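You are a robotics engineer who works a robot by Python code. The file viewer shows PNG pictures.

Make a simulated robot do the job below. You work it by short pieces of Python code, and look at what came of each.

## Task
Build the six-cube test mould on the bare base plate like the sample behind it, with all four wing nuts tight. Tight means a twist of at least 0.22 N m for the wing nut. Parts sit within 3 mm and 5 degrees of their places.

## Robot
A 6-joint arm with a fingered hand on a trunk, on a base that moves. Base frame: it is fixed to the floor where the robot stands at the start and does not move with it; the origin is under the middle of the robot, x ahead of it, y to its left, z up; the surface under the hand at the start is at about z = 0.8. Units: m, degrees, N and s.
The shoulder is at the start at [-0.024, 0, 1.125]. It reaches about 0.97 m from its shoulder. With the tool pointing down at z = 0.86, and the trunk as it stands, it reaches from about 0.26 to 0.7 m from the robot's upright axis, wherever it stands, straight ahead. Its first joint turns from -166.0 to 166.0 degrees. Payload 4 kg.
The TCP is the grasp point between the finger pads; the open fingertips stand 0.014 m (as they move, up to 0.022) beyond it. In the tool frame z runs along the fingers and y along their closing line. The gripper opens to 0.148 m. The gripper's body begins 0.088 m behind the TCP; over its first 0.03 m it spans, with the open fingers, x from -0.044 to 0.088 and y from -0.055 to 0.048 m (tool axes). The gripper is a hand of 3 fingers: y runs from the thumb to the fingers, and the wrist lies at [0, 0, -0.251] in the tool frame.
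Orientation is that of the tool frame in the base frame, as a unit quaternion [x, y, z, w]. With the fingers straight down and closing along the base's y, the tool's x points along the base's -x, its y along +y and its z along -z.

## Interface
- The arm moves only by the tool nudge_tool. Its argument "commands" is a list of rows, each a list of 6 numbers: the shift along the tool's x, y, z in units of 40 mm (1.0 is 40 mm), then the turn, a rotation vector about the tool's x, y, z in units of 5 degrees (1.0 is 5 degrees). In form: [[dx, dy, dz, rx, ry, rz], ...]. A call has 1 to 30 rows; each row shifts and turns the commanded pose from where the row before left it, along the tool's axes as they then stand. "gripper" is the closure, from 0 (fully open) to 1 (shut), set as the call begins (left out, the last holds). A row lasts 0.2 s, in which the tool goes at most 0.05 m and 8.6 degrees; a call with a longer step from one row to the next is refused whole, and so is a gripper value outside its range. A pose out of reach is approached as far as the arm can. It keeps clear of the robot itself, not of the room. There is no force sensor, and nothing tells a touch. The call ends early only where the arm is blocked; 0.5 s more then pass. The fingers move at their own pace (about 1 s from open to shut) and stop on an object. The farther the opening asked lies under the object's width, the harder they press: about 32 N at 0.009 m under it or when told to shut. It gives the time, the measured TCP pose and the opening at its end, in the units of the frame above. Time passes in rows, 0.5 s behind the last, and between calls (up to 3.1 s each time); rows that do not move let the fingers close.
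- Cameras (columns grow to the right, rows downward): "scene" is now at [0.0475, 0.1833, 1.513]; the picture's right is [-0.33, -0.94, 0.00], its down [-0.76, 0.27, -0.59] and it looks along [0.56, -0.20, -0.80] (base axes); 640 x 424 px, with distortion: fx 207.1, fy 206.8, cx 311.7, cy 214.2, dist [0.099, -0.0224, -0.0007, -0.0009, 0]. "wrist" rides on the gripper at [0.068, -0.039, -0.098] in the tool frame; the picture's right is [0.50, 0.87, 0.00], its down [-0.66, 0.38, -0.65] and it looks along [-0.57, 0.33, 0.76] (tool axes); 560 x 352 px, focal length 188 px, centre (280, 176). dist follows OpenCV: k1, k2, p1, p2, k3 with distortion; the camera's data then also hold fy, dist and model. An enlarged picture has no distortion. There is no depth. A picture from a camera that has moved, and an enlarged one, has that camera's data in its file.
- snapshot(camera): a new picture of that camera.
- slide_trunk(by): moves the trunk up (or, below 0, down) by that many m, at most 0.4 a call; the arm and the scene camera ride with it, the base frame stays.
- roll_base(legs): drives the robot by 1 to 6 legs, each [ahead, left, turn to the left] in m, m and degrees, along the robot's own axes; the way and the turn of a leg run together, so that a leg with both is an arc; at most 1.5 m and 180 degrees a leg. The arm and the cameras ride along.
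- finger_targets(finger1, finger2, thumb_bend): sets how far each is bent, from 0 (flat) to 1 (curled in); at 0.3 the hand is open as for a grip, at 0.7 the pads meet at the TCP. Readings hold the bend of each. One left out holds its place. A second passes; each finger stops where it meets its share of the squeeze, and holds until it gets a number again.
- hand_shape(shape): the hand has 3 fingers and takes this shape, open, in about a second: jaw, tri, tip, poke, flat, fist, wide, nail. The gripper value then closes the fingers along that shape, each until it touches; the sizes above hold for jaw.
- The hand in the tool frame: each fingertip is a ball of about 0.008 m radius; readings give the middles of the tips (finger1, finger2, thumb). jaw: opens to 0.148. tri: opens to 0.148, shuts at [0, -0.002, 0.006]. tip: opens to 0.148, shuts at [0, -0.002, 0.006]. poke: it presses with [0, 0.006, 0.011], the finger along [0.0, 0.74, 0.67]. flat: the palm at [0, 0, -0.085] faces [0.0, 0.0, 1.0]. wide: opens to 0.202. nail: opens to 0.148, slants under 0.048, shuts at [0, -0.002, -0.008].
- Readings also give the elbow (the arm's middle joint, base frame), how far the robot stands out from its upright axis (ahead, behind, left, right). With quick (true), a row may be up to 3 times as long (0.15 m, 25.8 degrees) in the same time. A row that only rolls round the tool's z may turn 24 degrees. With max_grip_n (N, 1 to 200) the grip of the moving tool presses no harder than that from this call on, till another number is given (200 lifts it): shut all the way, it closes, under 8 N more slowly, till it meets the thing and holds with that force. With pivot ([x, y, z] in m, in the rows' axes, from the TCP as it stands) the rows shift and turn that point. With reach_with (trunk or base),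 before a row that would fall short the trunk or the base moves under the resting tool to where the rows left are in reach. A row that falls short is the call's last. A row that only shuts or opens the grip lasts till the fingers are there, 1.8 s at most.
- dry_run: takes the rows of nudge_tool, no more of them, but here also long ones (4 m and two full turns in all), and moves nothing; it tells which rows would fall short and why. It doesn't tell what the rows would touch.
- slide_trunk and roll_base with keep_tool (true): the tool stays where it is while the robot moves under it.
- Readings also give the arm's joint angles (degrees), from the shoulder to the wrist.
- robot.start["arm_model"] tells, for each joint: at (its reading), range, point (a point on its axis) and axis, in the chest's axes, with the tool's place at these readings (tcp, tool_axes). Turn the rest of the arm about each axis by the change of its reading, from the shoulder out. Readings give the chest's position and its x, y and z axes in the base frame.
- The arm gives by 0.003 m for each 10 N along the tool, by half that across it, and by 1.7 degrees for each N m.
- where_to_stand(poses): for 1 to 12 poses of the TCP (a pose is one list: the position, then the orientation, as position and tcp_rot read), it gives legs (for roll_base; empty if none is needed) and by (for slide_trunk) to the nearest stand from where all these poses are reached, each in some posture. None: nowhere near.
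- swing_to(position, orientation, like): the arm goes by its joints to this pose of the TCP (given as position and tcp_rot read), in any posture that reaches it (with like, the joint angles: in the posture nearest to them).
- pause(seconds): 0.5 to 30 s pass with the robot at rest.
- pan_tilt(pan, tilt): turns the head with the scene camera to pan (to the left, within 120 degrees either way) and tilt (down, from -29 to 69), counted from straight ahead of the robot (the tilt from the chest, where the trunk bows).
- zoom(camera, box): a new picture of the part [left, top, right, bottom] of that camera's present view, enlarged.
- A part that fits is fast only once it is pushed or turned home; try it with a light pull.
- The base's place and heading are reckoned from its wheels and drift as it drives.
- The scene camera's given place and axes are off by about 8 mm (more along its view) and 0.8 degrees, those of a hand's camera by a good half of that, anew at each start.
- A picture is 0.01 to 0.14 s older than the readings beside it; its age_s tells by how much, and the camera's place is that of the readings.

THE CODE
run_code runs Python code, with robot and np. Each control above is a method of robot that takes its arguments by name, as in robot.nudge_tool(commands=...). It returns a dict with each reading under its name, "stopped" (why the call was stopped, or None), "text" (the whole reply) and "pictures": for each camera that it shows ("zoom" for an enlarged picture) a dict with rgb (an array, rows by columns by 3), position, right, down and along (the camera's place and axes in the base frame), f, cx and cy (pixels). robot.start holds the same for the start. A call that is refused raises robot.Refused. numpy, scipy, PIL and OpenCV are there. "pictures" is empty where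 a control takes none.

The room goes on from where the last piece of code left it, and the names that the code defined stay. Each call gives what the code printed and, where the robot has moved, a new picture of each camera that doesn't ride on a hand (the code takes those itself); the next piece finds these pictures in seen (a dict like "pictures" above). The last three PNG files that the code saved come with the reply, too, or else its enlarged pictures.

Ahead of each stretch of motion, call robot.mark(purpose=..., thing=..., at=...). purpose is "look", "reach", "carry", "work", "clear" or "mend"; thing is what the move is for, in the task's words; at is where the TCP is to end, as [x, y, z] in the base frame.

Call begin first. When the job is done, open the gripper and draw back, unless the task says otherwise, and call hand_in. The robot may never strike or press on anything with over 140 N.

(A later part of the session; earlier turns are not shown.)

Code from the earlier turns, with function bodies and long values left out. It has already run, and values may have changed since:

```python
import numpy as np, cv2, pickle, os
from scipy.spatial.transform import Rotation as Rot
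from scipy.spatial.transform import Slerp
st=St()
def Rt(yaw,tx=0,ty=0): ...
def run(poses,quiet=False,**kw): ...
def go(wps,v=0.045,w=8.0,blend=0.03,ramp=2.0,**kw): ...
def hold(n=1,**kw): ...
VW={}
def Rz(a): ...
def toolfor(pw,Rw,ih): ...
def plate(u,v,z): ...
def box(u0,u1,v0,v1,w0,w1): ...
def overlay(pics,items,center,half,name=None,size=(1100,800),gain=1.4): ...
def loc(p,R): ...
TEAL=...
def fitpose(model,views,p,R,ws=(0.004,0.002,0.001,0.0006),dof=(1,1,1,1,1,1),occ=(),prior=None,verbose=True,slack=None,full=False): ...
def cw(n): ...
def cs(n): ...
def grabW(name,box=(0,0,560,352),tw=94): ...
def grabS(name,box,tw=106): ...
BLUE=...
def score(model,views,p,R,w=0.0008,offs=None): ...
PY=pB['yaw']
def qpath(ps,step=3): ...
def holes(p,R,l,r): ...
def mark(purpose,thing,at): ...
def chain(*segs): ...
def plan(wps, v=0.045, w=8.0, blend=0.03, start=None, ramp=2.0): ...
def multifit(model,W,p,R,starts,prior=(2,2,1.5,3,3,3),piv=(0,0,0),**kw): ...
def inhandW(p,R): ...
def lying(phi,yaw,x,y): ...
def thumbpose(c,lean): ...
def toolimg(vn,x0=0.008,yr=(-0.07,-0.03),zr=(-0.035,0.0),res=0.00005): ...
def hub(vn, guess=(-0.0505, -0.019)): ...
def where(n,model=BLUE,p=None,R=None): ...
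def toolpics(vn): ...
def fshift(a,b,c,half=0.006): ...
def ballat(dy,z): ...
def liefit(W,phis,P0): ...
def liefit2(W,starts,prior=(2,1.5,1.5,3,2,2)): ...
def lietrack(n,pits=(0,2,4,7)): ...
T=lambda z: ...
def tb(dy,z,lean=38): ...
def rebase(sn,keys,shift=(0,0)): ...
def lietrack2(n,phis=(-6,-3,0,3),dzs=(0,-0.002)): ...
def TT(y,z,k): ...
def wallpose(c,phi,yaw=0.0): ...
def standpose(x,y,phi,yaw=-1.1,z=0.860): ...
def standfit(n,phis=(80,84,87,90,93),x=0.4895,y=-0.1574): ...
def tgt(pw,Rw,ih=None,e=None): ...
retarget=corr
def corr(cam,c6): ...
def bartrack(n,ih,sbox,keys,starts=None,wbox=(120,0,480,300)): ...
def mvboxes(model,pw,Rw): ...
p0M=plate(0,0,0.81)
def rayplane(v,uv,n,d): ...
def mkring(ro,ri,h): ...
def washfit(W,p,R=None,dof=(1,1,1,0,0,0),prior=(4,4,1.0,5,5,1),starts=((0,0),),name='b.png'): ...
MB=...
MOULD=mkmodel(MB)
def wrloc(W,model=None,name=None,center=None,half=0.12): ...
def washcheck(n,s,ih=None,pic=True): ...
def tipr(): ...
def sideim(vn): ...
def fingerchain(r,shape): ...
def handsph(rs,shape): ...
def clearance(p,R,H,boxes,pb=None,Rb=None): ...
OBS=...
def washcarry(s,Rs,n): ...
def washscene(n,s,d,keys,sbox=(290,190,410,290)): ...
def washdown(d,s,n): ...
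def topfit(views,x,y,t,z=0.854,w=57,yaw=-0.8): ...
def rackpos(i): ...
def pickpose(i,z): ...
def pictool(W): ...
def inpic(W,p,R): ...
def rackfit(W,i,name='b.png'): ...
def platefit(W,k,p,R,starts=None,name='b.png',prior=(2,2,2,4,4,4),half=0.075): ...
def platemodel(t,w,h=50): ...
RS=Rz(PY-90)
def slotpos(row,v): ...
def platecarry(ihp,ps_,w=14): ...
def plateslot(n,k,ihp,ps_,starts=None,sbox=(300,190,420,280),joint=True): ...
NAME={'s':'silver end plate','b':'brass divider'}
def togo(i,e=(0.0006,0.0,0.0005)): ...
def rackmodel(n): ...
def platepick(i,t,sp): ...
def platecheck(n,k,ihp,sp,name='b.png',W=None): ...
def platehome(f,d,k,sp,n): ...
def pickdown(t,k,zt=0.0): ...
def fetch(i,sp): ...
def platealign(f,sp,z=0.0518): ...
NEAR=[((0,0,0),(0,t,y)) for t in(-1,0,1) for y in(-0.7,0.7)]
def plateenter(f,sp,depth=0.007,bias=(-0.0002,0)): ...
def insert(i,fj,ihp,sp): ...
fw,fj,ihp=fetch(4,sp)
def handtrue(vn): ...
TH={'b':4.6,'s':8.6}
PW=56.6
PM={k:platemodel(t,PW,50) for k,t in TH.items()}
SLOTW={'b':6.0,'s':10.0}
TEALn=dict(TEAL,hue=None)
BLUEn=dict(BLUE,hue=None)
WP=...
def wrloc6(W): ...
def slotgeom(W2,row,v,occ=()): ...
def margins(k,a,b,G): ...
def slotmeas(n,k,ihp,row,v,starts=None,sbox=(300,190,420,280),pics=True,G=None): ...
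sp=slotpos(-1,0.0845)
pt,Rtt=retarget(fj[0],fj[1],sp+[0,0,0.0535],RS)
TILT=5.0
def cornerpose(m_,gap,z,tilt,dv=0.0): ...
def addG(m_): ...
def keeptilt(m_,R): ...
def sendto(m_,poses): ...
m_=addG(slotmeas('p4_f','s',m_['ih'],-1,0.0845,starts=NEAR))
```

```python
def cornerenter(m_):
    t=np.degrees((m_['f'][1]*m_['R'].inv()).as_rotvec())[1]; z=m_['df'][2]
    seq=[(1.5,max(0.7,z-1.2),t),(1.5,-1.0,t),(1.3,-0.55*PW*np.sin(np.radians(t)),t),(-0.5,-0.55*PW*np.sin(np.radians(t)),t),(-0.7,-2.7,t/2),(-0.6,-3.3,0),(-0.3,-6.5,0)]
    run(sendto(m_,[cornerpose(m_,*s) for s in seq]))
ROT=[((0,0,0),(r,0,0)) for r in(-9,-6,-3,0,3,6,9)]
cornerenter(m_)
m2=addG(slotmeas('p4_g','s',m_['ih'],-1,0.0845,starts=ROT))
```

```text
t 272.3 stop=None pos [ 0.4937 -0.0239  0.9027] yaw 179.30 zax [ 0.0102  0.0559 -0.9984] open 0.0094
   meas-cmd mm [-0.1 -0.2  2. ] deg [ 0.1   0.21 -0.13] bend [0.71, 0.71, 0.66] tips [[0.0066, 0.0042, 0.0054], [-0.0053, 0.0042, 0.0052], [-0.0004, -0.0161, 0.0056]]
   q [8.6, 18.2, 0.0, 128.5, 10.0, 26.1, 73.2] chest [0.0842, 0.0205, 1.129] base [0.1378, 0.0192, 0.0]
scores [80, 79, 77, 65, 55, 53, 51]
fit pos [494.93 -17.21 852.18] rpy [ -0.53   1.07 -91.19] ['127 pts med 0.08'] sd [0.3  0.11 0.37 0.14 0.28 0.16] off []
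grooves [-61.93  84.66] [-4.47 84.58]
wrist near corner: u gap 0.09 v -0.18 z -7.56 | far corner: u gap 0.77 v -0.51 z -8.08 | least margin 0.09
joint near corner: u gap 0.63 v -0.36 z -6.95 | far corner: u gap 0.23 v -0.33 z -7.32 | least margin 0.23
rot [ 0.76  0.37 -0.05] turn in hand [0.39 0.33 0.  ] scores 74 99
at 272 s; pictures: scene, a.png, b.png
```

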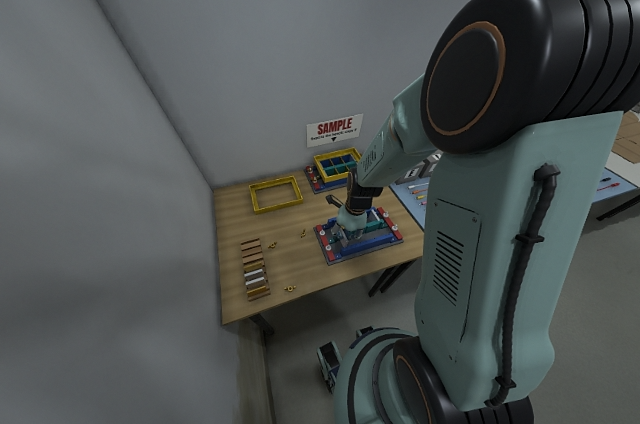

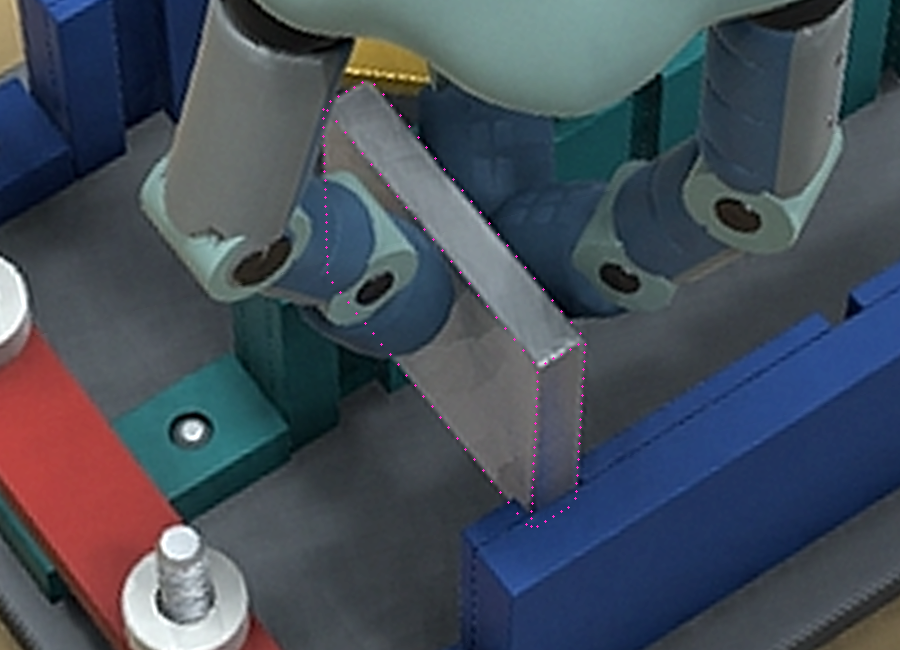

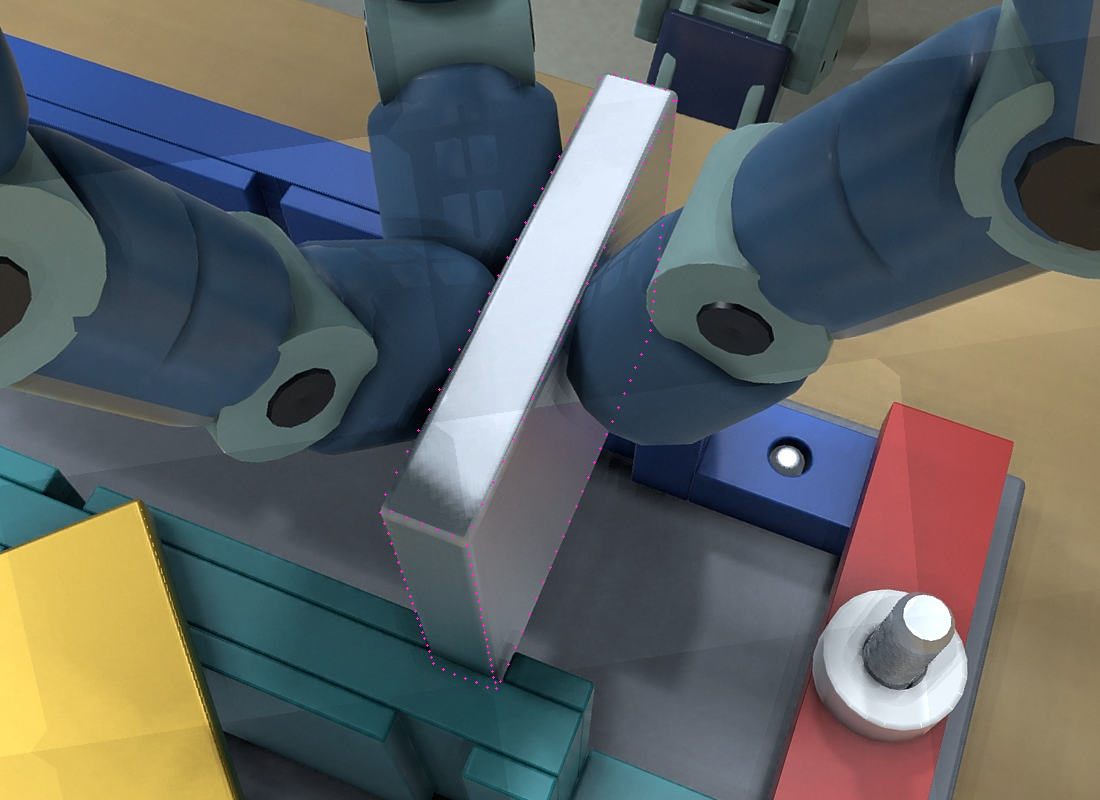

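```python
def slidehome(m_,k,n,gapz=0.0015):
    a,b=m_['f']; top=a+b.apply([0,0,0.044])-m_['c']; lat=-np.r_[top[:2],0]*0.7+[-0.0002,0,0]; H_=a[2]-0.81-gapz; p0=st.cp.copy()
    run([(p0+lat*min(1,f_*1.5)+[0,0,-H_*f_],st.cR) for f_ in(0.08,0.24,0.44,0.64,0.82,0.94,1)])
    return seatlook(m_,k,n)
def seatlook(m_,k,n):
    W2=wrloc6(grabW('w'+n,(60,0,520,330))); M=PM[k]; occ=[(MB,p0M,Rz(PY))]; p0=m_['c']-[0,0,0.05]; res=[]
    kk=M['X'][:,2]>0.049; Mt=dict(M,X=M['X'][kk],T=M['T'][kk])
    for dz in(0,0.002,0.004):
        a,b=fitpose(Mt,[W2],p0+[0,0,dz],m_['R'],ws=(0.0015,0.001,0.0006),dof=(1,1,1,0,0,0),prior=(0.4,0.4,2,1,1,1),occ=occ,verbose=False); res.append((score(Mt,[W2],a,b),a,b))
    sc=[int(r[0]) for r in res]; res.sort(key=lambda x:-x[0]); a,b=res[0][1:]
    overlay(W2,[(Mt,a,b)],a+[0,0,0.045],0.07,'b.png',size=(900,650)); print(sc,'top edge against the wall tops (u,v,z)',np.round(Rz(-PY).apply(a-p0)*1e3,2)); return res[0][0],(a-p0)[2]
slidehome(m2,'s','p4_h')
```

```text
t 274.1 stop=None pos [ 0.4947 -0.0224  0.8612] yaw 179.30 zax [ 0.0102  0.0559 -0.9984] open 0.0094
   meas-cmd mm [1.5 0.7 1.9] deg [ 0.1   0.21 -0.13] bend [0.71, 0.71, 0.66] tips [[0.0066, 0.0042, 0.0054], [-0.0053, 0.0042, 0.0052], [-0.0004, -0.0161, 0.0056]]
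   q [8.5, 24.2, 0.0, 128.8, 12.8, 19.8, 70.2] chest [0.0843, 0.0205, 1.129] base [0.1378, 0.0192, 0.0]
[23, 22, 20] top edge against the wall tops (u,v,z) [ 0.07 -0.03  1.55]
at 274 s; pictures: scene, b.png
```

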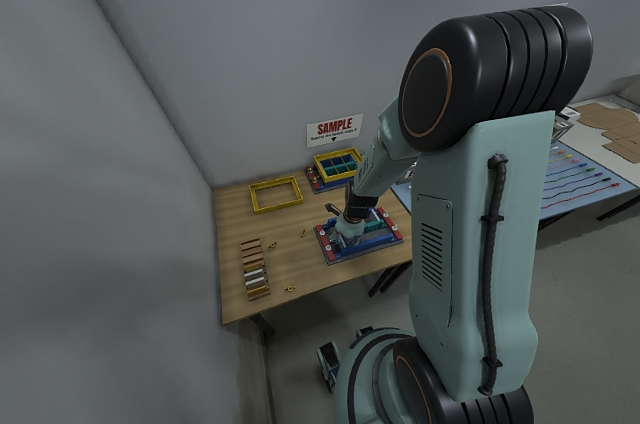

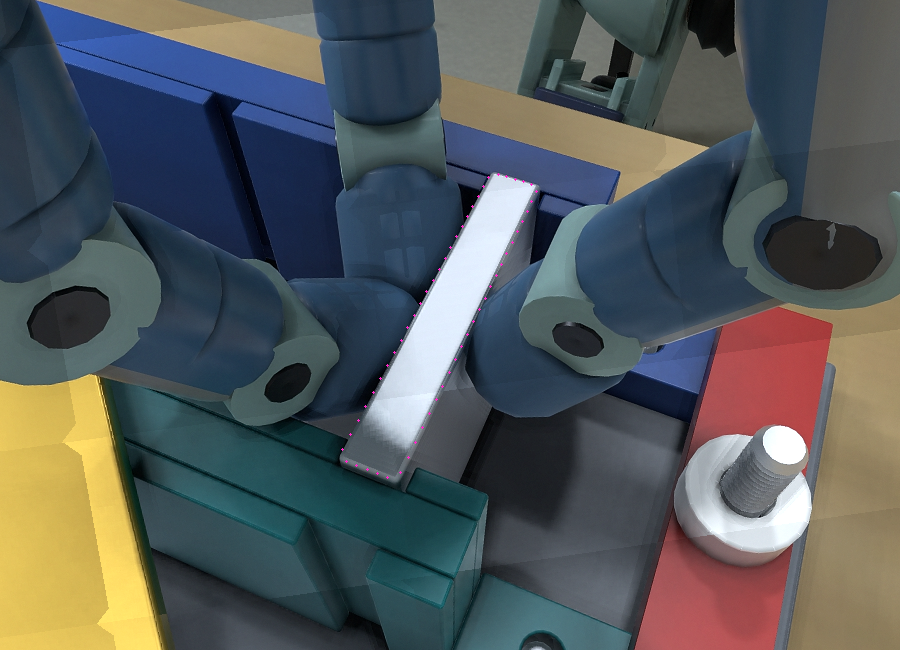

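```python
mark('clear',NAME['s'],st.cp+[0,0,0.03])
hold(1,gripper=0.868)
seatlook(m2,'s','p4_i')
Wl=wrloc6(cw('wp4_g')); Wl2=wrloc6(cw('wp4_d')); Sl=cs('sp4_d')
# plate frame: x thickness (up), y along the 56.6 side, z from the bottom edge to the gripped edge
nrm=np.array([np.cos(np.radians(46)),np.sin(np.radians(46)),0]); Rl=Rot.from_matrix(np.c_[[0,0,1],np.cross(nrm,[0,0,1]),nrm]); cl=np.array([0.558,-0.064,0.8623])
pl,Rl=fitpose(PM['b'],[Wl,Wl2,Sl],cl-0.025*nrm,Rl,ws=(0.003,0.002,0.001,0.0006),prior=(3,3,0.5,2,2,4))
LL=loc(pl,Rl); print([np.round(LL(2.3,y,z),4) for y in(-28.3,28.3) for z in(0,50)])
overlay(Wl2,[(PM['b'],pl,Rl)],LL(0,0,25),0.07,'a.png',size=(900,650)); overlay(Sl,[(PM['b'],pl,Rl)],LL(0,0,25),0.07,'c.png',size=(900,650))
```

```text
t 275.4 stop=None pos [ 0.4933 -0.0228  0.8622] yaw 179.29 zax [ 0.0082  0.0559 -0.9984] open 0.0153
   meas-cmd mm [0.1 0.3 2.9] deg [ 0.1   0.32 -0.12] bend [0.69, 0.7, 0.65] tips [[0.01, 0.0069, 0.0037], [-0.0083, 0.0055, 0.0045], [0.0004, -0.0184, 0.0059]]
   q [8.4, 24.2, 0.0, 128.7, 12.7, 20.0, 70.4] chest [0.0843, 0.0206, 1.129] base [0.1378, 0.0192, 0.0]
[28, 27, 27] top edge against the wall tops (u,v,z) [-0.07 -0.13 -0.27]
fit pos [540.81 -82.29 861.84] rpy [ -13.77  -87.33 -120.12] ['141 pts med 0.18', '81 pts med 0.12', '127 pts med 0.26'] sd [0.07 0.09 0.14 0.26 0.24 0.14] off []
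[array([ 0.5204, -0.0628,  0.8645]), array([ 0.555 , -0.0268,  0.8667]), array([ 0.5612, -0.102 ,  0.8638]), array([ 0.5958, -0.066 ,  0.8661])]
at 275 s; pictures: scene, b.png, a.png, c.png
```

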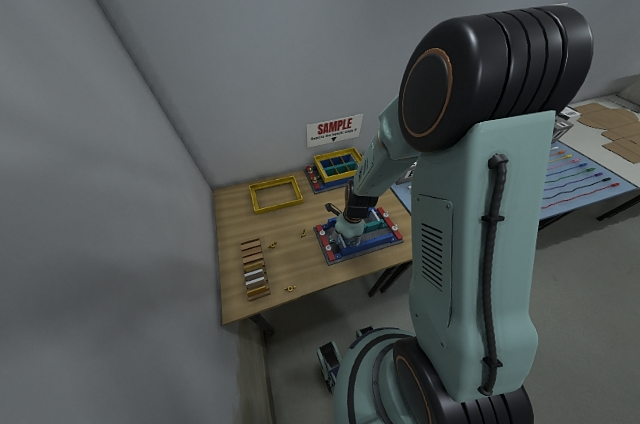

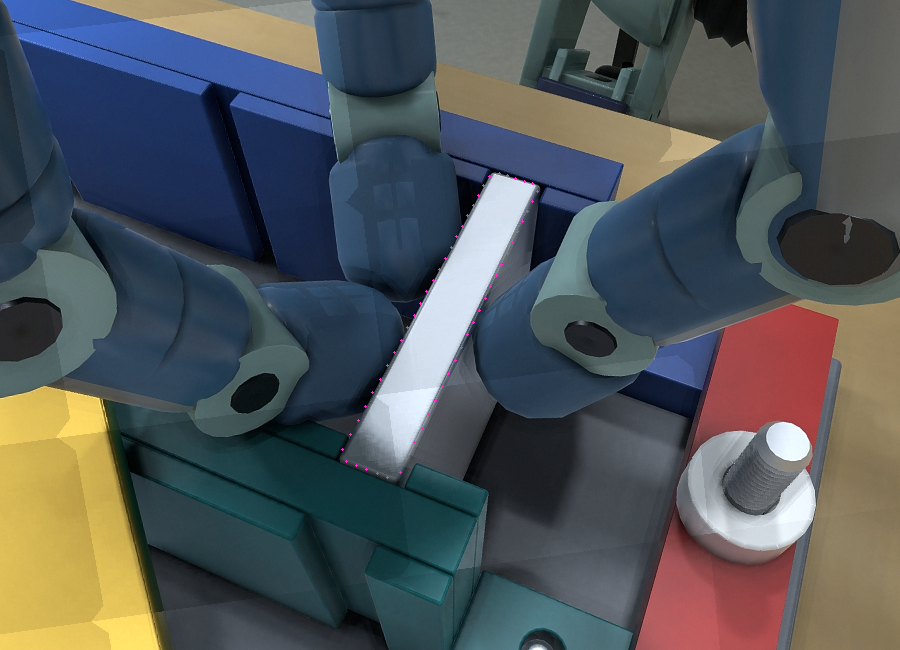

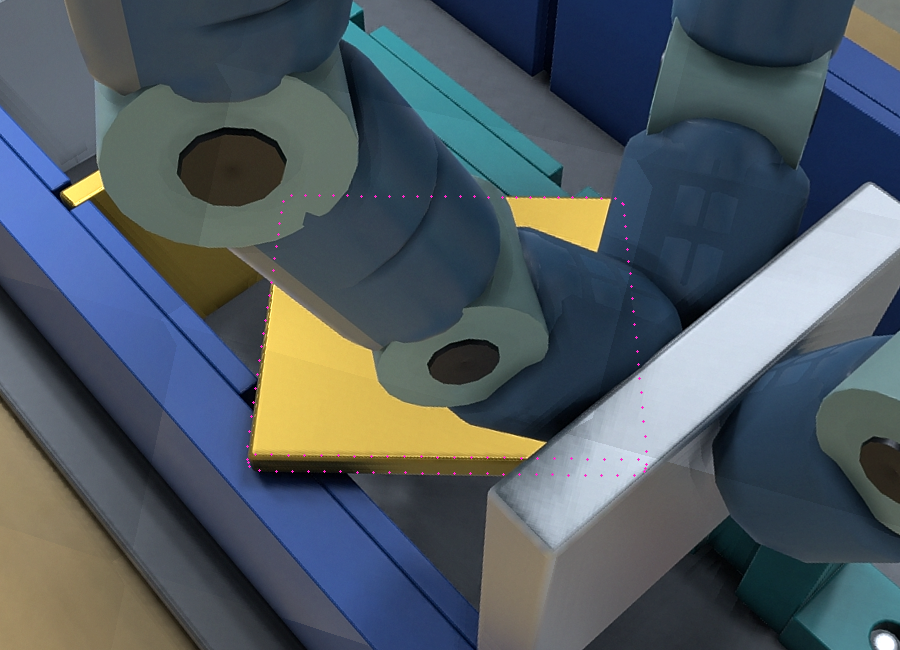

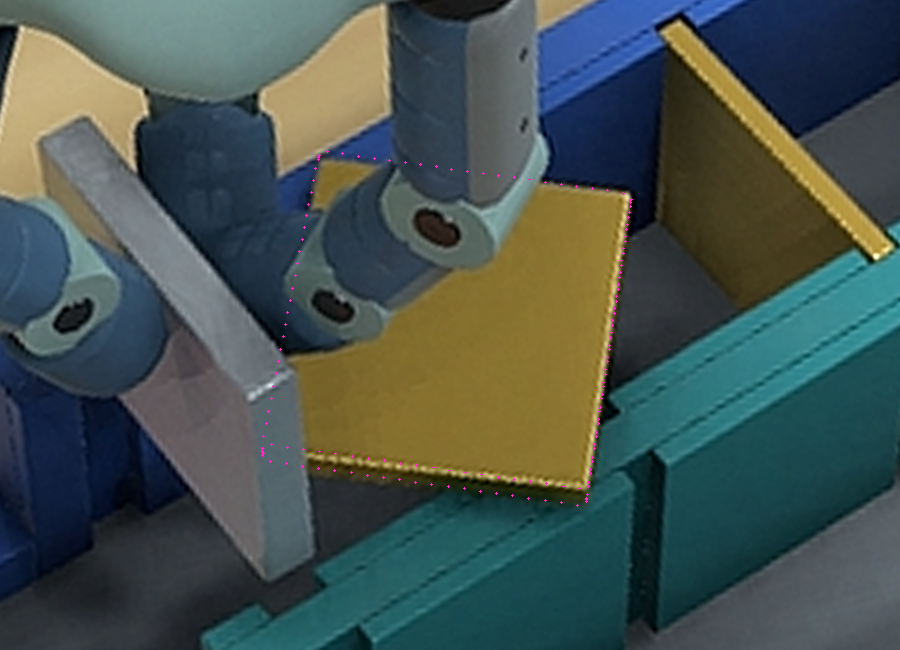

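```python
nrm=np.array([np.cos(np.radians(46.1)),np.sin(np.radians(46.1)),0]); edg=np.array([nrm[1],-nrm[0],0])
Rl=Rot.from_matrix(np.c_[[0,0,1],np.cross(nrm,[0,0,1]),nrm]); cl=np.array([0.5581,-0.0644,0.8623]); pl=cl-0.025*nrm
def slotbox(row,v,k): u=32.5 if row>0 else -33.25; return box(u-28.3,u+28.3,v-TH[k]/2,v+TH[k]/2,0,50)
OBS2=OBS+[slotbox(1,-84.5,'s'),slotbox(1,-27.5,'b'),slotbox(-1,84.5,'s')]
def fullhand(r,shape='jaw'):
    P,Rr,lab=handsph(r,shape); ex=[([0.068,-0.039,-0.104],0.02,'cam'),([0,0,-0.125],0.05,'palm')]+[([0.04*np.cos(a),0.04*np.sin(a),-0.105],0.018,'lobe') for a in np.radians([30,150,270])]
    return np.vstack([P]+[[e[0]] for e in ex]),np.r_[Rr,[e[1] for e in ex]],lab+[e[2] for e in ex]
def sub(H,f): k=[i for i,l in enumerate(H[2]) if f(l)]; return H[0][k],H[1][k],[H[2][i] for i in k]
def leanpose(az,L,s,d,r,zt):
    R=Rt(az+90,-L); P=cl+nrm*(0.025-d/1e3)+edg*s/1e3; P[2]=zt; return P-R.apply([0,-r/1e3,0.006]),R
for L in(50,55,60,65):
  for az in(65,70,75,80,85,90):
    for s in(-6,):
        r=23; H=fullhand(r); Ht=sub(H,lambda l:l[0]==2); Hf=sub(H,lambda l:l[0] in(0,1)); best=None
        for zt in np.arange(0.844,0.855,0.0005):
            p_,R_=leanpose(az,L,s,6,r,zt); c=(clearance(p_,R_,Ht,PM['b']['boxes'],pl,Rl)[0],clearance(p_,R_,Hf,PM['b']['boxes'],pl,Rl)[0])
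            if best is None or min(c)>min(best[1]): best=(zt,c,p_,R_)
        print(L,az,s,'zt %.4f'%best[0],[float(x) for x in best[1]],clearance(best[2],best[3],H,OBS2))
```

```text
50 65 -6 zt 0.8470 [1.8, 1.9] (np.float64(-10.2), ((2, 1), 18))
50 70 -6 zt 0.8470 [1.8, 1.9] (np.float64(-6.8), ((2, 1), 18))
50 75 -6 zt 0.8470 [1.6, 1.9] (np.float64(-2.9), ((2, 1), 18))
50 80 -6 zt 0.8470 [1.5, 1.9] (np.float64(1.2), ((2, 1), 18))
50 85 -6 zt 0.8465 [1.8, 1.4] (np.float64(5.2), ((2, 1), 18))
50 90 -6 zt 0.8465 [1.6, 1.4] (np.float64(5.5), ((2, 2), 35))
55 65 -6 zt 0.8465 [3.0, 3.2] (np.float64(-10.2), ((2, 1), 18))
55 70 -6 zt 0.8465 [3.0, 3.2] (np.float64(-6.9), ((2, 1), 18))
55 75 -6 zt 0.8465 [3.0, 3.2] (np.float64(-2.9), ((2, 1), 18))
55 80 -6 zt 0.8465 [2.9, 3.2] (np.float64(1.2), ((2, 1), 18))
55 85 -6 zt 0.8465 [2.8, 3.2] (np.float64(2.8), ((2, 2), 35))
55 90 -6 zt 0.8460 [3.2, 2.7] (np.float64(0.5), ((2, 2), 35))
60 65 -6 zt 0.8460 [4.3, 4.3] (np.float64(-10.2), ((2, 1), 18))
60 70 -6 zt 0.8460 [4.2, 4.3] (np.float64(-6.9), ((2, 1), 18))
60 75 -6 zt 0.8460 [4.2, 4.3] (np.float64(-2.9), ((2, 1), 18))
60 80 -6 zt 0.8460 [4.2, 4.3] (np.float64(1.2), ((2, 1), 18))
60 85 -6 zt 0.8460 [4.1, 4.3] (np.float64(-0.7), ((2, 2), 35))
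60 90 -6 zt 0.8460 [4.1, 4.3] (np.float64(-3.8), ((2, 2), 35))
65 65 -6 zt 0.8455 [5.5, 5.2] (np.float64(-10.2), ((2, 1), 18))
65 70 -6 zt 0.8455 [5.4, 5.2] (np.float64(-6.8), ((2, 1), 18))
65 75 -6 zt 0.8455 [5.4, 5.2] (np.float64(-2.9), ((2, 1), 18))
65 80 -6 zt 0.8455 [5.4, 5.2] (np.float64(1.2), ((2, 1), 18))
65 85 -6 zt 0.8455 [5.4, 5.2] (np.float64(-3.2), ((2, 2), 35))
65 90 -6 zt 0.8455 [5.3, 5.2] (np.float64(-9.4), ((2, 2), 35))
at 275 s; pictures: none, as the robot has not moved
```

```python
r=23.5; H=fullhand(r); Ht=sub(H,lambda l:l[0]==2); Hf=sub(H,lambda l:l[0] in(0,1))
for az,s in((82,-8),(83,-8),(84,-7.5),(85,-7)):
    pgL,RgL=leanpose(az,55,s,2.5,r,0.8468); out=[]
    for bk in(0,8,16,24,35,50):
        p_=pgL-RgL.apply([0,0,bk/1e3]); out.append((float(clearance(p_,RgL,Ht,PM['b']['boxes'],pl,Rl)[0]),float(clearance(p_,RgL,Hf,PM['b']['boxes'],pl,Rl)[0]),float(clearance(p_,RgL,H,OBS2)[0])))
    c=pgL+RgL.apply([0,-0.0035,0.006]); print(az,s,out,'pinch centre in plate',np.round(Rl.inv().apply(c-pl)*1e3,1))
pgL,RgL=leanpose(83,55,-8,2.5,r,0.8468)
pre=pgL-RgL.apply([0,0,0.028]); sl=Slerp([0,1],Rot.concatenate([st.cR,RgL]))
psL=plan([(np.r_[st.cp[:2],0.905],st.cR,0.022),(pgL-RgL.apply([0,0,0.055])+[0,0,0.012],RgL),(pre,RgL,0.012)],v=0.03,w=7.5,blend=0.01)
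print(len(psL)); print(np.round(qpath(psL,2),1)); print([(float(clearance(p_,R_,H,OBS2)[0]),float(clearance(p_,R_,H,PM['b']['boxes'],pl,Rl)[0])) for p_,R_ in psL])
```

```text
82 -8 [(3.3, 4.1, 2.5), (2.1, 8.7, 2.7), (2.1, 13.3, 1.9), (6.5, 17.9, 3.3), (13.9, 24.2, 5.9), (25.8, 33.8, 12.6)] pinch centre in plate [ 0.9 -1.3 38.2]
83 -8 [(3.3, 4.1, 3.0), (2.1, 8.7, 1.7), (2.0, 13.3, 0.8), (6.3, 17.9, 2.2), (13.6, 24.2, 6.5), (25.5, 33.7, 13.1)] pinch centre in plate [ 0.9 -1.1 38.3]
84 -7.5 [(3.2, 4.1, 2.7), (2.1, 8.7, 1.2), (1.9, 13.3, 0.1), (6.1, 17.9, 1.5), (13.3, 24.2, 6.4), (25.1, 33.6, 13.3)] pinch centre in plate [ 0.9 -0.5 38.4]
85 -7 [(3.2, 4.1, 2.4), (2.1, 8.7, 0.8), (1.8, 13.3, -0.5), (5.8, 17.9, 0.7), (13.0, 24.2, 5.8), (24.7, 33.5, 13.5)] pinch centre in plate [ 0.9  0.2 38.6]
14
[[  8.6  23.3   0.  129.2  12.7  20.1  70.1   0. ]
 [  7.5  17.7   0.  128.8   6.   25.7  77.9   0. ]
 [ -2.9  20.1   0.  124.4 -26.5  32.  118.2   0. ]
 [-11.2  26.3   0.  117.7 -42.   45.6 139.5   0. ]
 [-17.1  34.7   0.  108.9 -48.8  61.  149.7   0. ]
 [-19.3  43.2   0.  101.3 -52.9  72.2 154.6   0. ]
 [-17.9  44.8   0.  102.  -54.5  70.3 156.    0. ]
 [-17.7  45.    0.  102.  -54.7  70.  156.2   0. ]]
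[(-5.6, 9.3), (7.8, 17.7), (30.0, 32.8), (33.7, 33.6), (29.7, 33.9), (28.0, 35.4), (26.6, 37.9), (27.4, 34.6), (31.1, 33.0), (29.1, 34.0), (17.3, 25.8), (9.7, 16.2), (5.4, 10.4), (3.7, 8.9)]
at 275 s; pictures: none, as the robot has not moved
```

```python
pgL,RgL=leanpose(82,55,-8,2.5,r,0.8468); e=np.array([0.0003,0.0005,0.001])
pre=pgL-RgL.apply([0,0,0.030])+[0,0,0.001]
psL=plan([(np.r_[st.cp[:2],0.905],st.cR,0.022),(pgL-RgL.apply([0,0,0.055])+[0,0,0.012]-e,RgL),(pre-e,RgL,0.012)],v=0.03,w=7.5,blend=0.01)
run(psL[:2],quiet=True)
mark('mend',NAME['b'],pgL)
run(plan([(np.r_[st.cp[:2],0.905],st.cR,0.022),(pgL-RgL.apply([0,0,0.055])+[0,0,0.012]-e,RgL),(pre-e,RgL,0.012)],v=0.03,w=7.5,blend=0.01),gripper=0.79)
W2=wrloc6(grabW('rec_a',(0,0,560,352))); pt_,Rt_=pictool(W2)
print('true-cmd',np.round((pt_-st.cp)*1e3,2),np.round(np.degrees((Rt_*st.cR.inv()).as_rotvec()),2))
pl2,Rl2=fitpose(PM['b'],[W2],pl,Rl,ws=(0.002,0.001,0.0006),dof=(1,1,0,0,0,1)); print(np.round((pl2-pl)*1e3,2))
overlay(W2,[(PM['b'],pl2,Rl2),(MOULD,p0M,Rz(PY))],cl+[0,0.02,0],0.09,'b.png')
```

```text
t 279.4 stop=None pos [ 0.5703 -0.0261  0.8874] yaw 172.10 zax [-0.1178 -0.8085 -0.5766] open 0.0309
   meas-cmd mm [0.5 1.2 0.7] deg [ 0.24  0.16 -0.16] bend [0.61, 0.62, 0.62] tips [[0.0211, 0.0126, 0.0059], [-0.0199, 0.012, 0.0062], [-0.0004, -0.0225, 0.0058]]
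   q [-17.6, 45.3, 0.0, 100.7, -53.4, 70.8, 155.4] chest [0.0841, 0.0205, 1.129] base [0.1377, 0.0192, 0.0]
true-cmd [1.77 0.44 0.34] [ 0.32  0.32 -0.27]
solution.py:74: UserWarning: Gimbal lock detected. Setting third angle to zero since it is not possible to uniquely determine all angles.
fit pos [540.04 -82.66 862.3 ] rpy [-134.17  -90.      0.  ] ['120 pts med 0.10'] sd [0.15 0.16 0.29] off []
[-0.72 -0.25  0.  ]
at 279 s; pictures: scene, b.png
```

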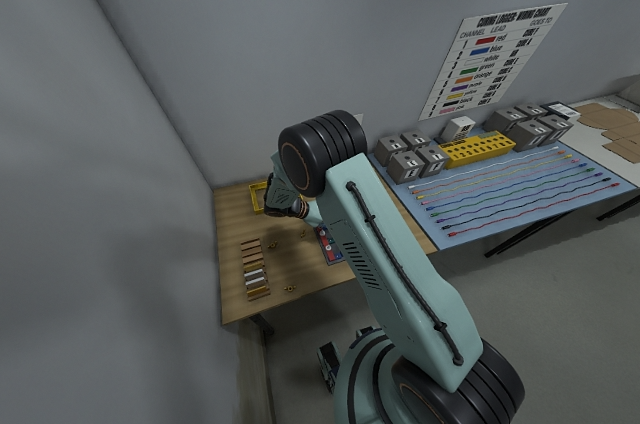

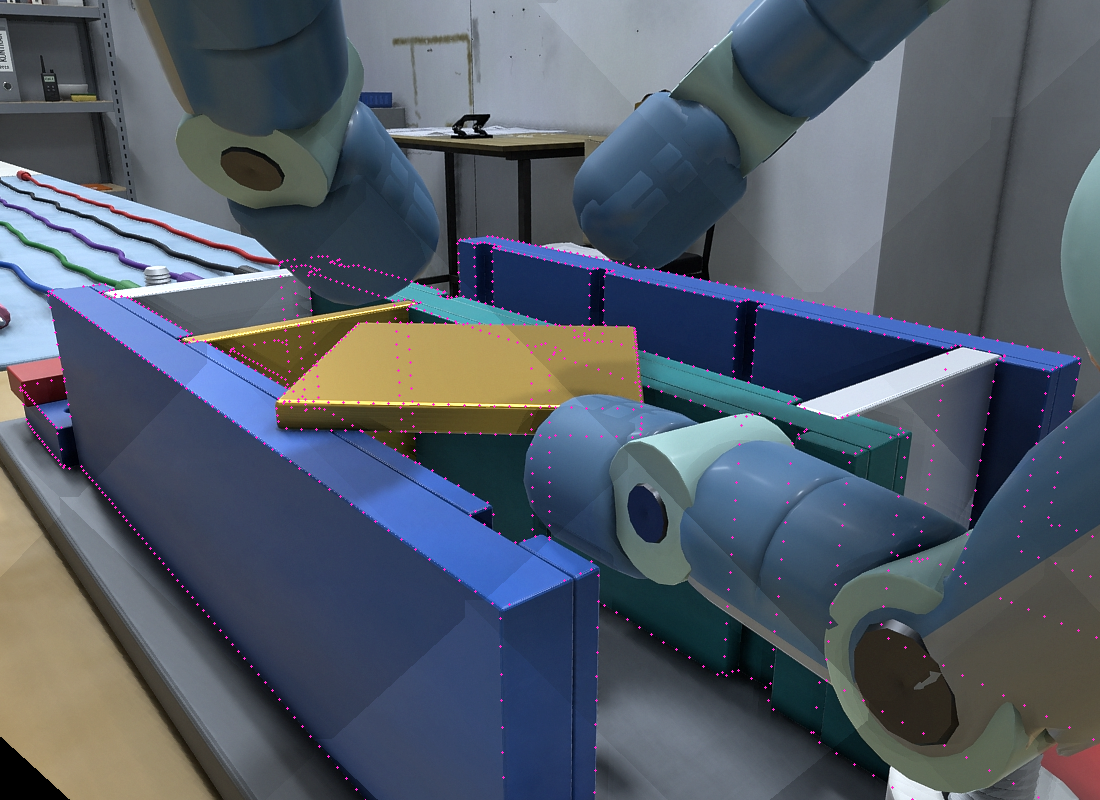

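```python
e=pt_-st.cp; tg=pgL-e+[-0.0003,-0.0002,-0.0008]
run([(tg-RgL.apply([0,0,b/1e3])+[0,0,dz/1e3],st.cR) for b,dz in((26,0.5),(19,-0.3),(12,-0.6),(6,-0.4),(2,0),(0,0))])
W2=wrloc6(grabW('rec_b',(0,0,560,352))); pt_,Rt_=pictool(W2)
print('true-wanted',np.round((pt_-pgL)*1e3,2))
pl2,Rl2=fitpose(PM['b'],[W2],pl,Rl,ws=(0.002,0.001,0.0006),dof=(1,1,0,0,0,1),verbose=False); print(np.round((pl2-pl)*1e3,2))
overlay(W2,[(PM['b'],pl2,Rl2)],cl+[0,0.02,0],0.07,'b.png')
```

```text
t 280.9 stop=None pos [ 0.564  -0.0501  0.8691] yaw 172.10 zax [-0.1178 -0.8085 -0.5766] open 0.0309
   meas-cmd mm [-0.7  1.6  0.7] deg [ 0.24  0.16 -0.16] bend [0.61, 0.62, 0.62] tips [[0.0211, 0.0126, 0.0059], [-0.0199, 0.012, 0.0062], [-0.0004, -0.0225, 0.0058]]
   q [-15.1, 46.7, 0.0, 102.5, -56.2, 67.9, 157.3] chest [0.0843, 0.0205, 1.129] base [0.1378, 0.0192, 0.0]
true-wanted [ 0.06 -0.53 -1.26]
[-0.69 -0.38  0.  ]
at 281 s; pictures: scene, b.png
```

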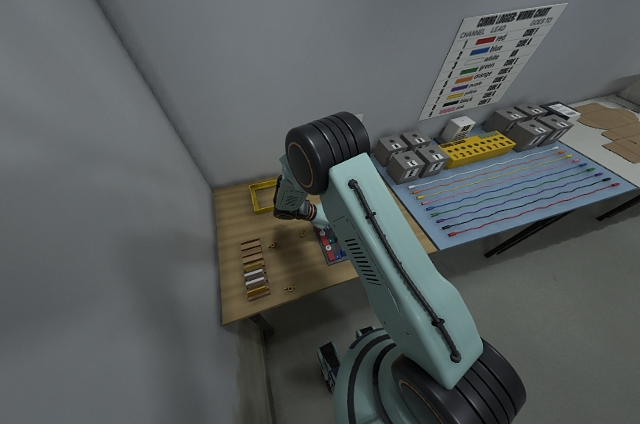

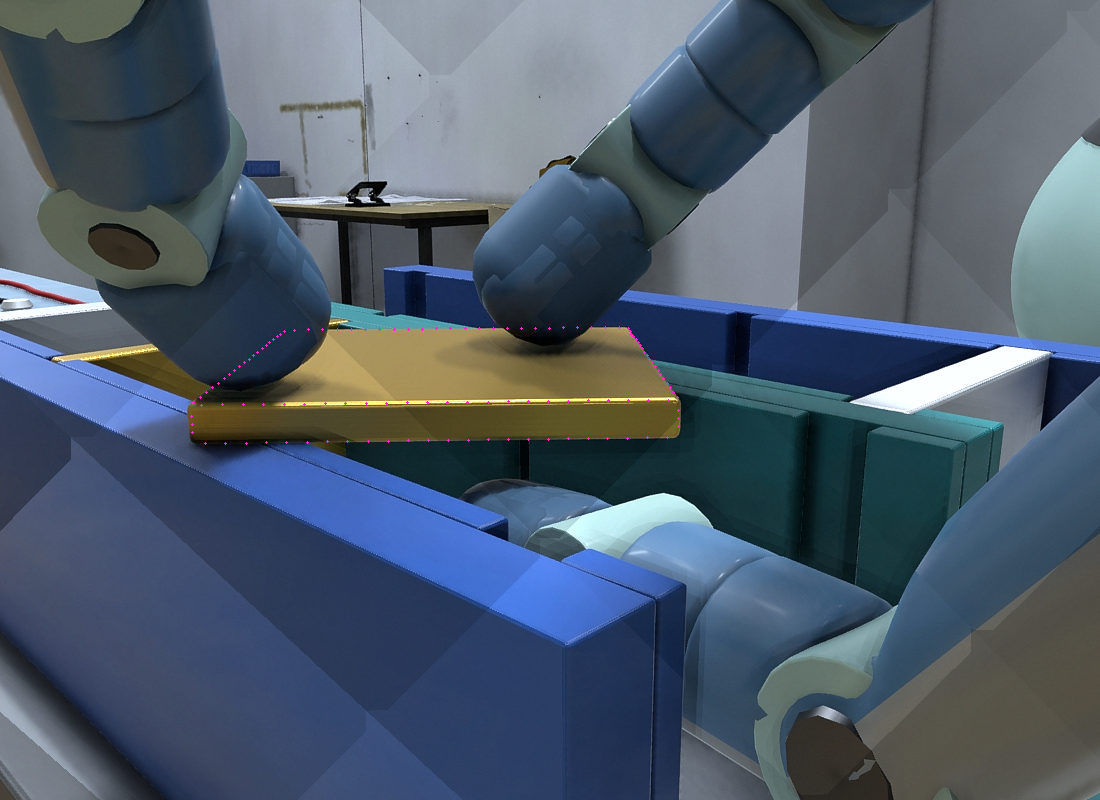

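```python
p0=st.cp.copy()
run([(p0+[0,0,z/1e3],st.cR) for z in(1,1.5,2,3,4.5,6)],gripper=1,max_grip_n=7)
def liftfit(n,p,R,angs=(0,8,16,24,32),dzs=(0,)):
    W2=wrloc6(grabW(n,(0,0,560,352))); pt_,Rt_=pictool(W2); c=pt_+Rt_.apply([0,-0.0035,0.006]); ax=Rt_.apply([1,0,0]); res=[]
    sg=np.sign(np.cross(ax,Rt_.apply([0,0,-1]))[2]); g=np.array([0,-0.0013,0.038])
    for a in angs:
      for dg in((0,0,0),(0,0,0.003),(0,0,-0.003),(0,0.003,0),(0,-0.003,0)):
        R0=Rot.from_rotvec(sg*np.radians(a)*ax)*R; p0=c-R0.apply(g+dg)
        a1,b1=fitpose(PM['b'],[W2],p0,R0,ws=(0.003,0.002,0.001,0.0006),prior=(3,3,3,5,5,5),verbose=False); res.append((score(PM['b'],[W2],a1,b1),a,a1,b1))
    res.sort(key=lambda x:-x[0]); print([(int(x[0]),x[1]) for x in res[:8]]); a1,b1=res[0][2:]
    overlay(W2,[(PM['b'],a1,b1)],a1+b1.apply([0,0,0.03]),0.075,'b.png')
    print('tilt',np.degrees(np.arccos(abs(b1.apply([1,0,0])[2]))).round(1),'tips in plate',[np.round(b1.inv().apply(pt_+Rt_.apply(t)-a1)*1e3,1).tolist() for t in st.r['fingertips']])
    return W2,a1,b1
W2,a1,b1=liftfit('rec_c',pl,Rl)
```

```text
t 282.6 stop=None pos [ 0.5644 -0.0499  0.8755] yaw 172.09 zax [-0.118  -0.81   -0.5744] open 0.0077
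   meas-cmd mm [-0.3  1.8  1.1] deg [ 0.08  0.17 -0.17] bend [0.7, 0.7, 0.65] tips [[0.0067, 0.0041, 0.0059], [-0.0058, 0.0057, 0.007], [-0.0006, -0.0154, 0.0051]]
   q [-15.1, 45.8, 0.0, 102.8, -56.0, 68.3, 156.8] chest [0.084, 0.0204, 1.129] base [0.1378, 0.0192, 0.0]
[(57, 16), (57, 16), (53, 16), (53, 16), (45, 16), (38, 24), (34, 24), (31, 32)]
tilt 16.4 tips in plate [[6.7, 4.2, 41.8], [8.3, -4.7, 33.0], [-11.2, -6.4, 42.6]]
at 283 s; pictures: scene, b.png
```

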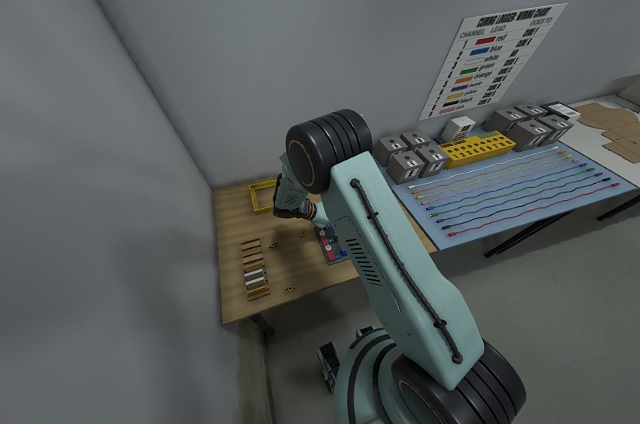

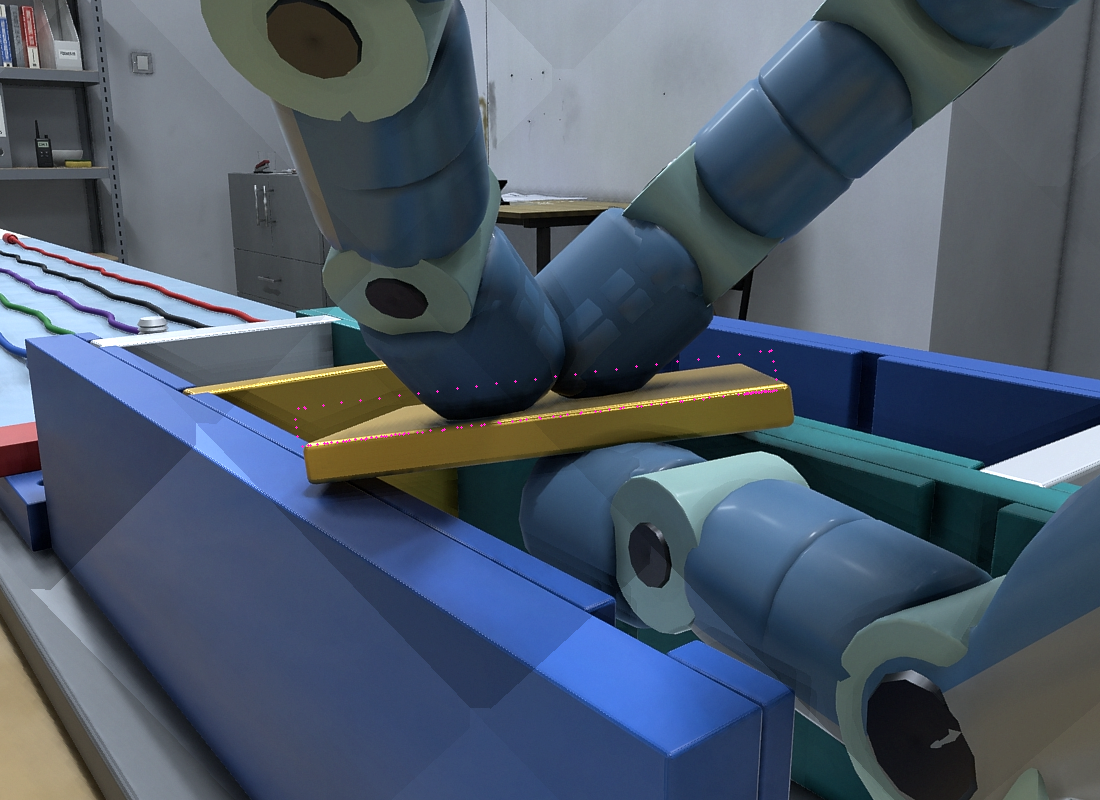

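```python
p0=st.cp.copy()
run([(p0+[0,0.0002*z,z/1e3],st.cR) for z in(3,7,11,16,22,28)],max_grip_n=10)
W2,a1,b1=liftfit('rec_d',pl,Rl,angs=(12,18,24,30,36))
```

```text
t 284.2 stop=None pos [ 0.5642 -0.0456  0.9039] yaw 172.29 zax [-0.1169 -0.8076 -0.578 ] open 0.0077
   meas-cmd mm [-0.5  0.5  1.5] deg [ 0.34  0.2  -0.06] bend [0.71, 0.71, 0.66] tips [[0.0053, 0.0028, 0.0045], [-0.0047, 0.003, 0.0055], [0.0002, -0.0134, 0.0054]]
   q [-15.9, 42.2, 0.0, 103.8, -54.7, 70.1, 154.8] chest [0.0842, 0.0204, 1.129] base [0.1377, 0.0192, 0.0]
[(75, 36), (74, 30), (73, 36), (71, 36), (51, 30), (45, 36), (36, 30), (33, 36)]
tilt 34.8 tips in plate [[8.3, 1.1, 43.7], [8.3, -6.7, 37.3], [-8.0, -2.5, 40.4]]
at 284 s; pictures: scene, b.png
```

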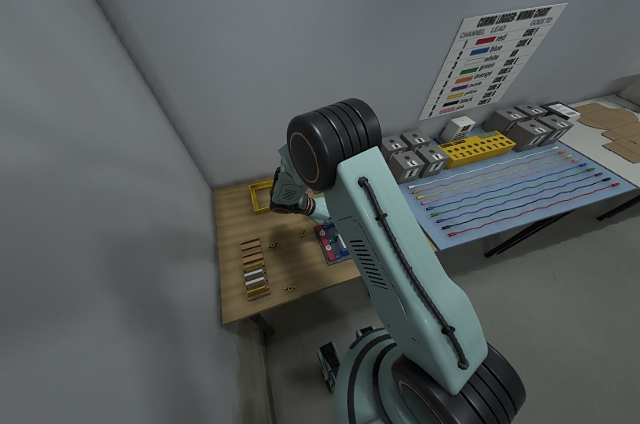

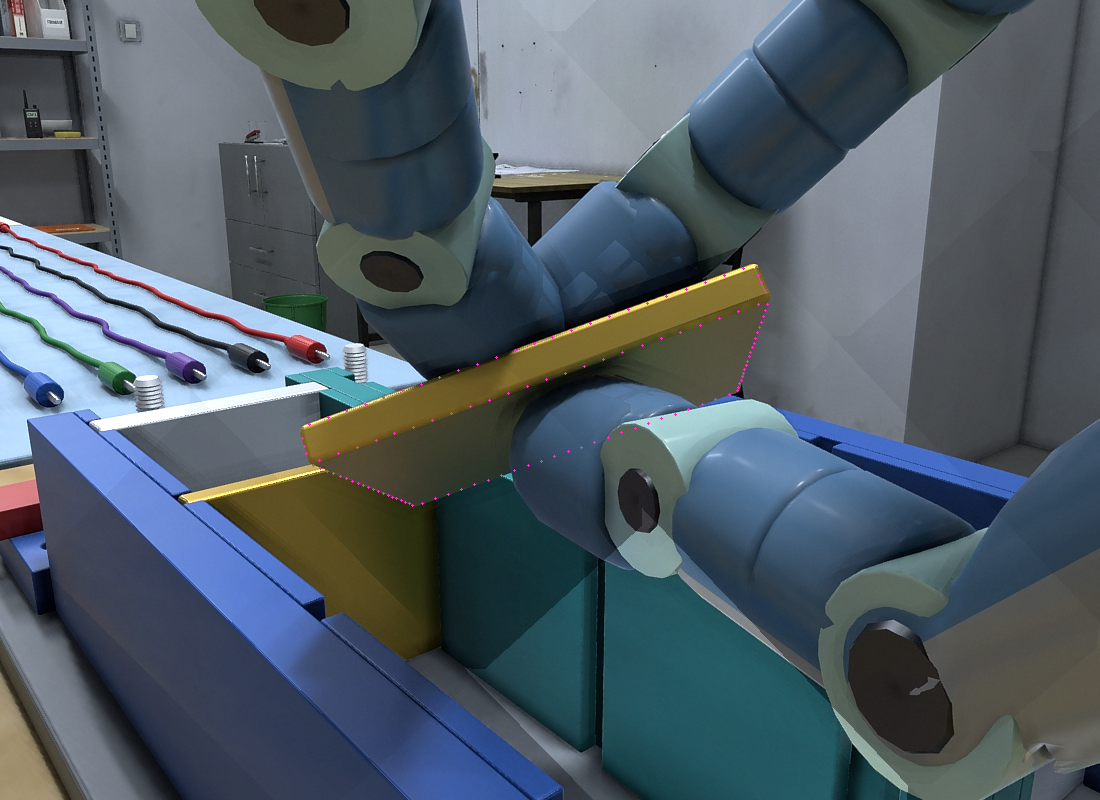

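```python
ihp=inpic(W2,a1,b1); sp=slotpos(1,0.0275)
p2,R2=toolfor(sp+[0,0,0.056],RS,ihp); print(np.round(p2,4),np.round(R2.apply([0,0,1]),3),np.round(R2.apply([0,1,0]),3))
H=fullhand((7,7,13.5))
for z in(0.056,0.04,0.03,0.02,0.015,0.01):
    p_,R_=toolfor(sp+[0,0,z],RS,ihp); print(z,clearance(p_,R_,H,OBS2))
p1,R1=toolfor(sp+[0,0,0.070],RS,ihp)
psr=plan([(st.cp+[0,-0.005,0.02],st.cR),(p1,R1),(p2,R2,0.008)],v=0.02,w=7,blend=0.006)
print(np.round(qpath(psr,2),1))
cs_=np.array([[x,y,z] for x in(-.0023,.0023) for y in(-.0283,.0283) for z in(0,.05)])
print([round(float((p_+R_.apply(ihp[0]+ihp[1].apply(cs_)))[:,2].min()),4) for p_,R_ in psr])
```

```text
[ 0.5544 -0.08    0.9106] [ 0.553 -0.001 -0.833] [-0.024 -1.    -0.015]
0.056 (np.float64(37.4), ((1, 0), 3))
0.04 (np.float64(22.0), ((1, 0), 3))
0.03 (np.float64(12.7), ((1, 0), 3))
0.02 (np.float64(3.7), ((1, 0), 3))
0.015 (np.float64(-0.7), ((1, 0), 3))
0.01 (np.float64(-5.2), ((1, 0), 3))
[[ -15.8   41.6    0.   104.4  -55.    70.1  154.9    0. ]
 [ -14.    34.6    0.   110.8  -57.    62.   155.3    0. ]
 [ -10.1   26.5    0.   120.4  -62.8   46.1  159.2    0. ]
 [  -4.    19.9    0.   128.8  -73.9   29.4  166.4    0. ]
 [   4.5   15.8    0.   135.5 -107.3   13.3  193.9    0. ]
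 [  15.    15.3    0.   139.8  -23.1  -14.9  101.8    0. ]
 [  18.5   18.1    0.   140.5  -34.   -21.8  109.5    0. ]
 [  18.4   18.5    0.   140.5  -33.4  -22.1  109.     0. ]]
[0.8688, 0.8822, 0.8802, 0.8775, 0.8754, 0.874, 0.8734, 0.8735, 0.8743, 0.8759, 0.8782, 0.8738, 0.8679, 0.866]
at 284 s; pictures: none, as the robot has not moved
```

```python
ihf=(ihp[0],ihp[1]*Rz(180))
Rtilt=Rot.from_rotvec(np.radians(TILT)*Rz(PY).apply([0,1,0]))*RS
def hoverpose(sp,z,gap=1.6):
    c=sp+Rz(PY).apply([0.029-gap/1e3,0,0.05+z]); return c-Rtilt.apply([0,PW/2e3,0])
p2,R2=toolfor(hoverpose(sp,0.004),Rtilt,ihf); print(np.round(p2,4),np.round(R2.apply([0,0,1]),3),np.round(R2.apply([0,1,0]),3))
def swingR(R0,R1,f,sign):
    """tool axis goes the short way, the roll about it goes round by 'sign'"""
    z0,z1=R0.apply([0,0,1]),R1.apply([0,0,1]); ax=np.cross(z0,z1); an=np.arctan2(np.linalg.norm(ax),z0@z1); ax/=np.linalg.norm(ax)
    roll=((Rot.from_rotvec(ax*an)*R0).inv()*R1).as_rotvec()[2]
    if np.sign(roll)!=sign: roll+=sign*2*np.pi
    return Rot.from_rotvec(ax*an*f)*R0*Rot.from_rotvec([0,0,roll*f])
pu=np.array([0.565,-0.05,0.932]); pv=p2+[0,0,0.02]
wps=[(st.cp+[0,0,0.018],st.cR,0.012)]+[(pu+(pv-pu)*f,swingR(st.cR,R2,f,-1)) for f in np.linspace(0.125,1,8)]+[(p2,R2,0.008)]
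psr=plan(wps,v=0.02,w=8.3,blend=0.004); print(len(psr))
print(np.round(qpath(psr,3),1))
print([round(float((p_+R_.apply(ihf[0]+ihf[1].apply(cs_)))[:,2].min()),3) for p_,R_ in psr])
print([float(clearance(p_,R_,H,OBS2)[0]) for p_,R_ in psr])
```

```text
[ 0.5691 -0.0693  0.9104] [-0.624  0.002 -0.782] [ 0.023  1.    -0.016]
31
[[-15.9  41.8   0.  104.2 -55.   70.1 155.    0. ]
 [-14.3  38.4   0.  103.6 -51.   70.3 136.1   0. ]
 [-11.5  37.4   0.  100.7 -44.5  70.5 104.9   0. ]
 [ -8.7  37.5   0.   97.4 -37.9  71.2  74.5   0. ]
 [ -5.8  38.    0.   93.9 -31.5  72.7  44.5   0. ]
 [ -2.9  38.9   0.   90.3 -25.4  75.   14.9   0. ]
 [  0.   40.3   0.   86.6 -19.5  77.8 -14.1   0. ]
 [  3.   42.    0.   82.9 -14.   81.2 -42.5   0. ]
 [  5.8  44.    0.   79.1  -8.8  85.  -70.2   0. ]
 [  8.4  46.6   0.   75.5  -4.2  88.6 -95.5   0. ]
 [  8.4  48.2   0.   75.4  -4.2  87.2 -95.4   0. ]
 [  8.4  48.2   0.   75.4  -4.2  87.2 -95.4   0. ]]
[0.867, 0.876, 0.883, 0.886, 0.888, 0.889, 0.888, 0.888, 0.887, 0.887, 0.887, 0.887, 0.887, 0.887, 0.887, 0.887, 0.887, 0.887, 0.887, 0.887, 0.888, 0.888, 0.888, 0.888, 0.888, 0.887, 0.885, 0.88, 0.872, 0.866, 0.864]
[23.3, 31.6, 41.6, 48.8, 54.1, 56.3, 57.2, 58.2, 58.7, 57.8, 57.0, 56.4, 56.2, 56.3, 56.5, 57.1, 57.9, 58.9, 59.6, 58.7, 57.9, 56.9, 56.2, 55.6, 55.3, 55.3, 55.5, 52.0, 44.0, 38.0, 36.0]
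at 284 s; pictures: none, as the robot has not moved
```

```python
mark('mend',NAME['b'],p2)
run(plan(wps,v=0.02,w=13,blend=0.004),quick=True)
m_=addG(slotmeas('p5_r1','b',ihf,1,0.0275,starts=[((0,0,0),(r_,t_,0)) for r_ in(-6,-3,0,3,6) for t_ in(-2,0,2)]))
```

```text
t 288.9 stop=None pos [ 0.5691 -0.068   0.9108] yaw -1.53 zax [-0.6249  0.0034 -0.7807] open 0.0077
   meas-cmd mm [-0.   1.3  0.4] deg [-0.07  0.09 -0.21] bend [0.71, 0.71, 0.66] tips [[0.0053, 0.0028, 0.0045], [-0.0047, 0.003, 0.0055], [0.0002, -0.0134, 0.0054]]
   q [8.3, 48.4, 0.0, 74.9, -4.1, 87.5, -95.2] chest [0.0844, 0.0205, 1.129] base [0.1378, 0.0192, 0.0]
scores [91, 90, 90, 88, 84, 84, 80, 75, 69, 64, 62, 62, 60, 52, 49]
fit pos [560.3  -74.53 867.96] rpy [ -4.67   1.15 -90.88] ['99 pts med 0.03'] sd [0.23 0.12 0.4  0.14 0.37 0.16] off []
grooves [ 3.49 27.96] [61.46 27.97]
wrist near corner: u gap 0.91 v -0.11 z 10.26 | far corner: u gap 0.65 v -0.13 z 5.66 | least margin 0.57
joint near corner: u gap 1.00 v -0.28 z 10.23 | far corner: u gap 0.55 v -0.35 z 5.80 | least margin 0.35
rot [ 1.05  4.47 -0.1 ] turn in hand [ 0.67 -0.54  0.05] scores 82 100
at 289 s; pictures: scene, a.png, b.png
```

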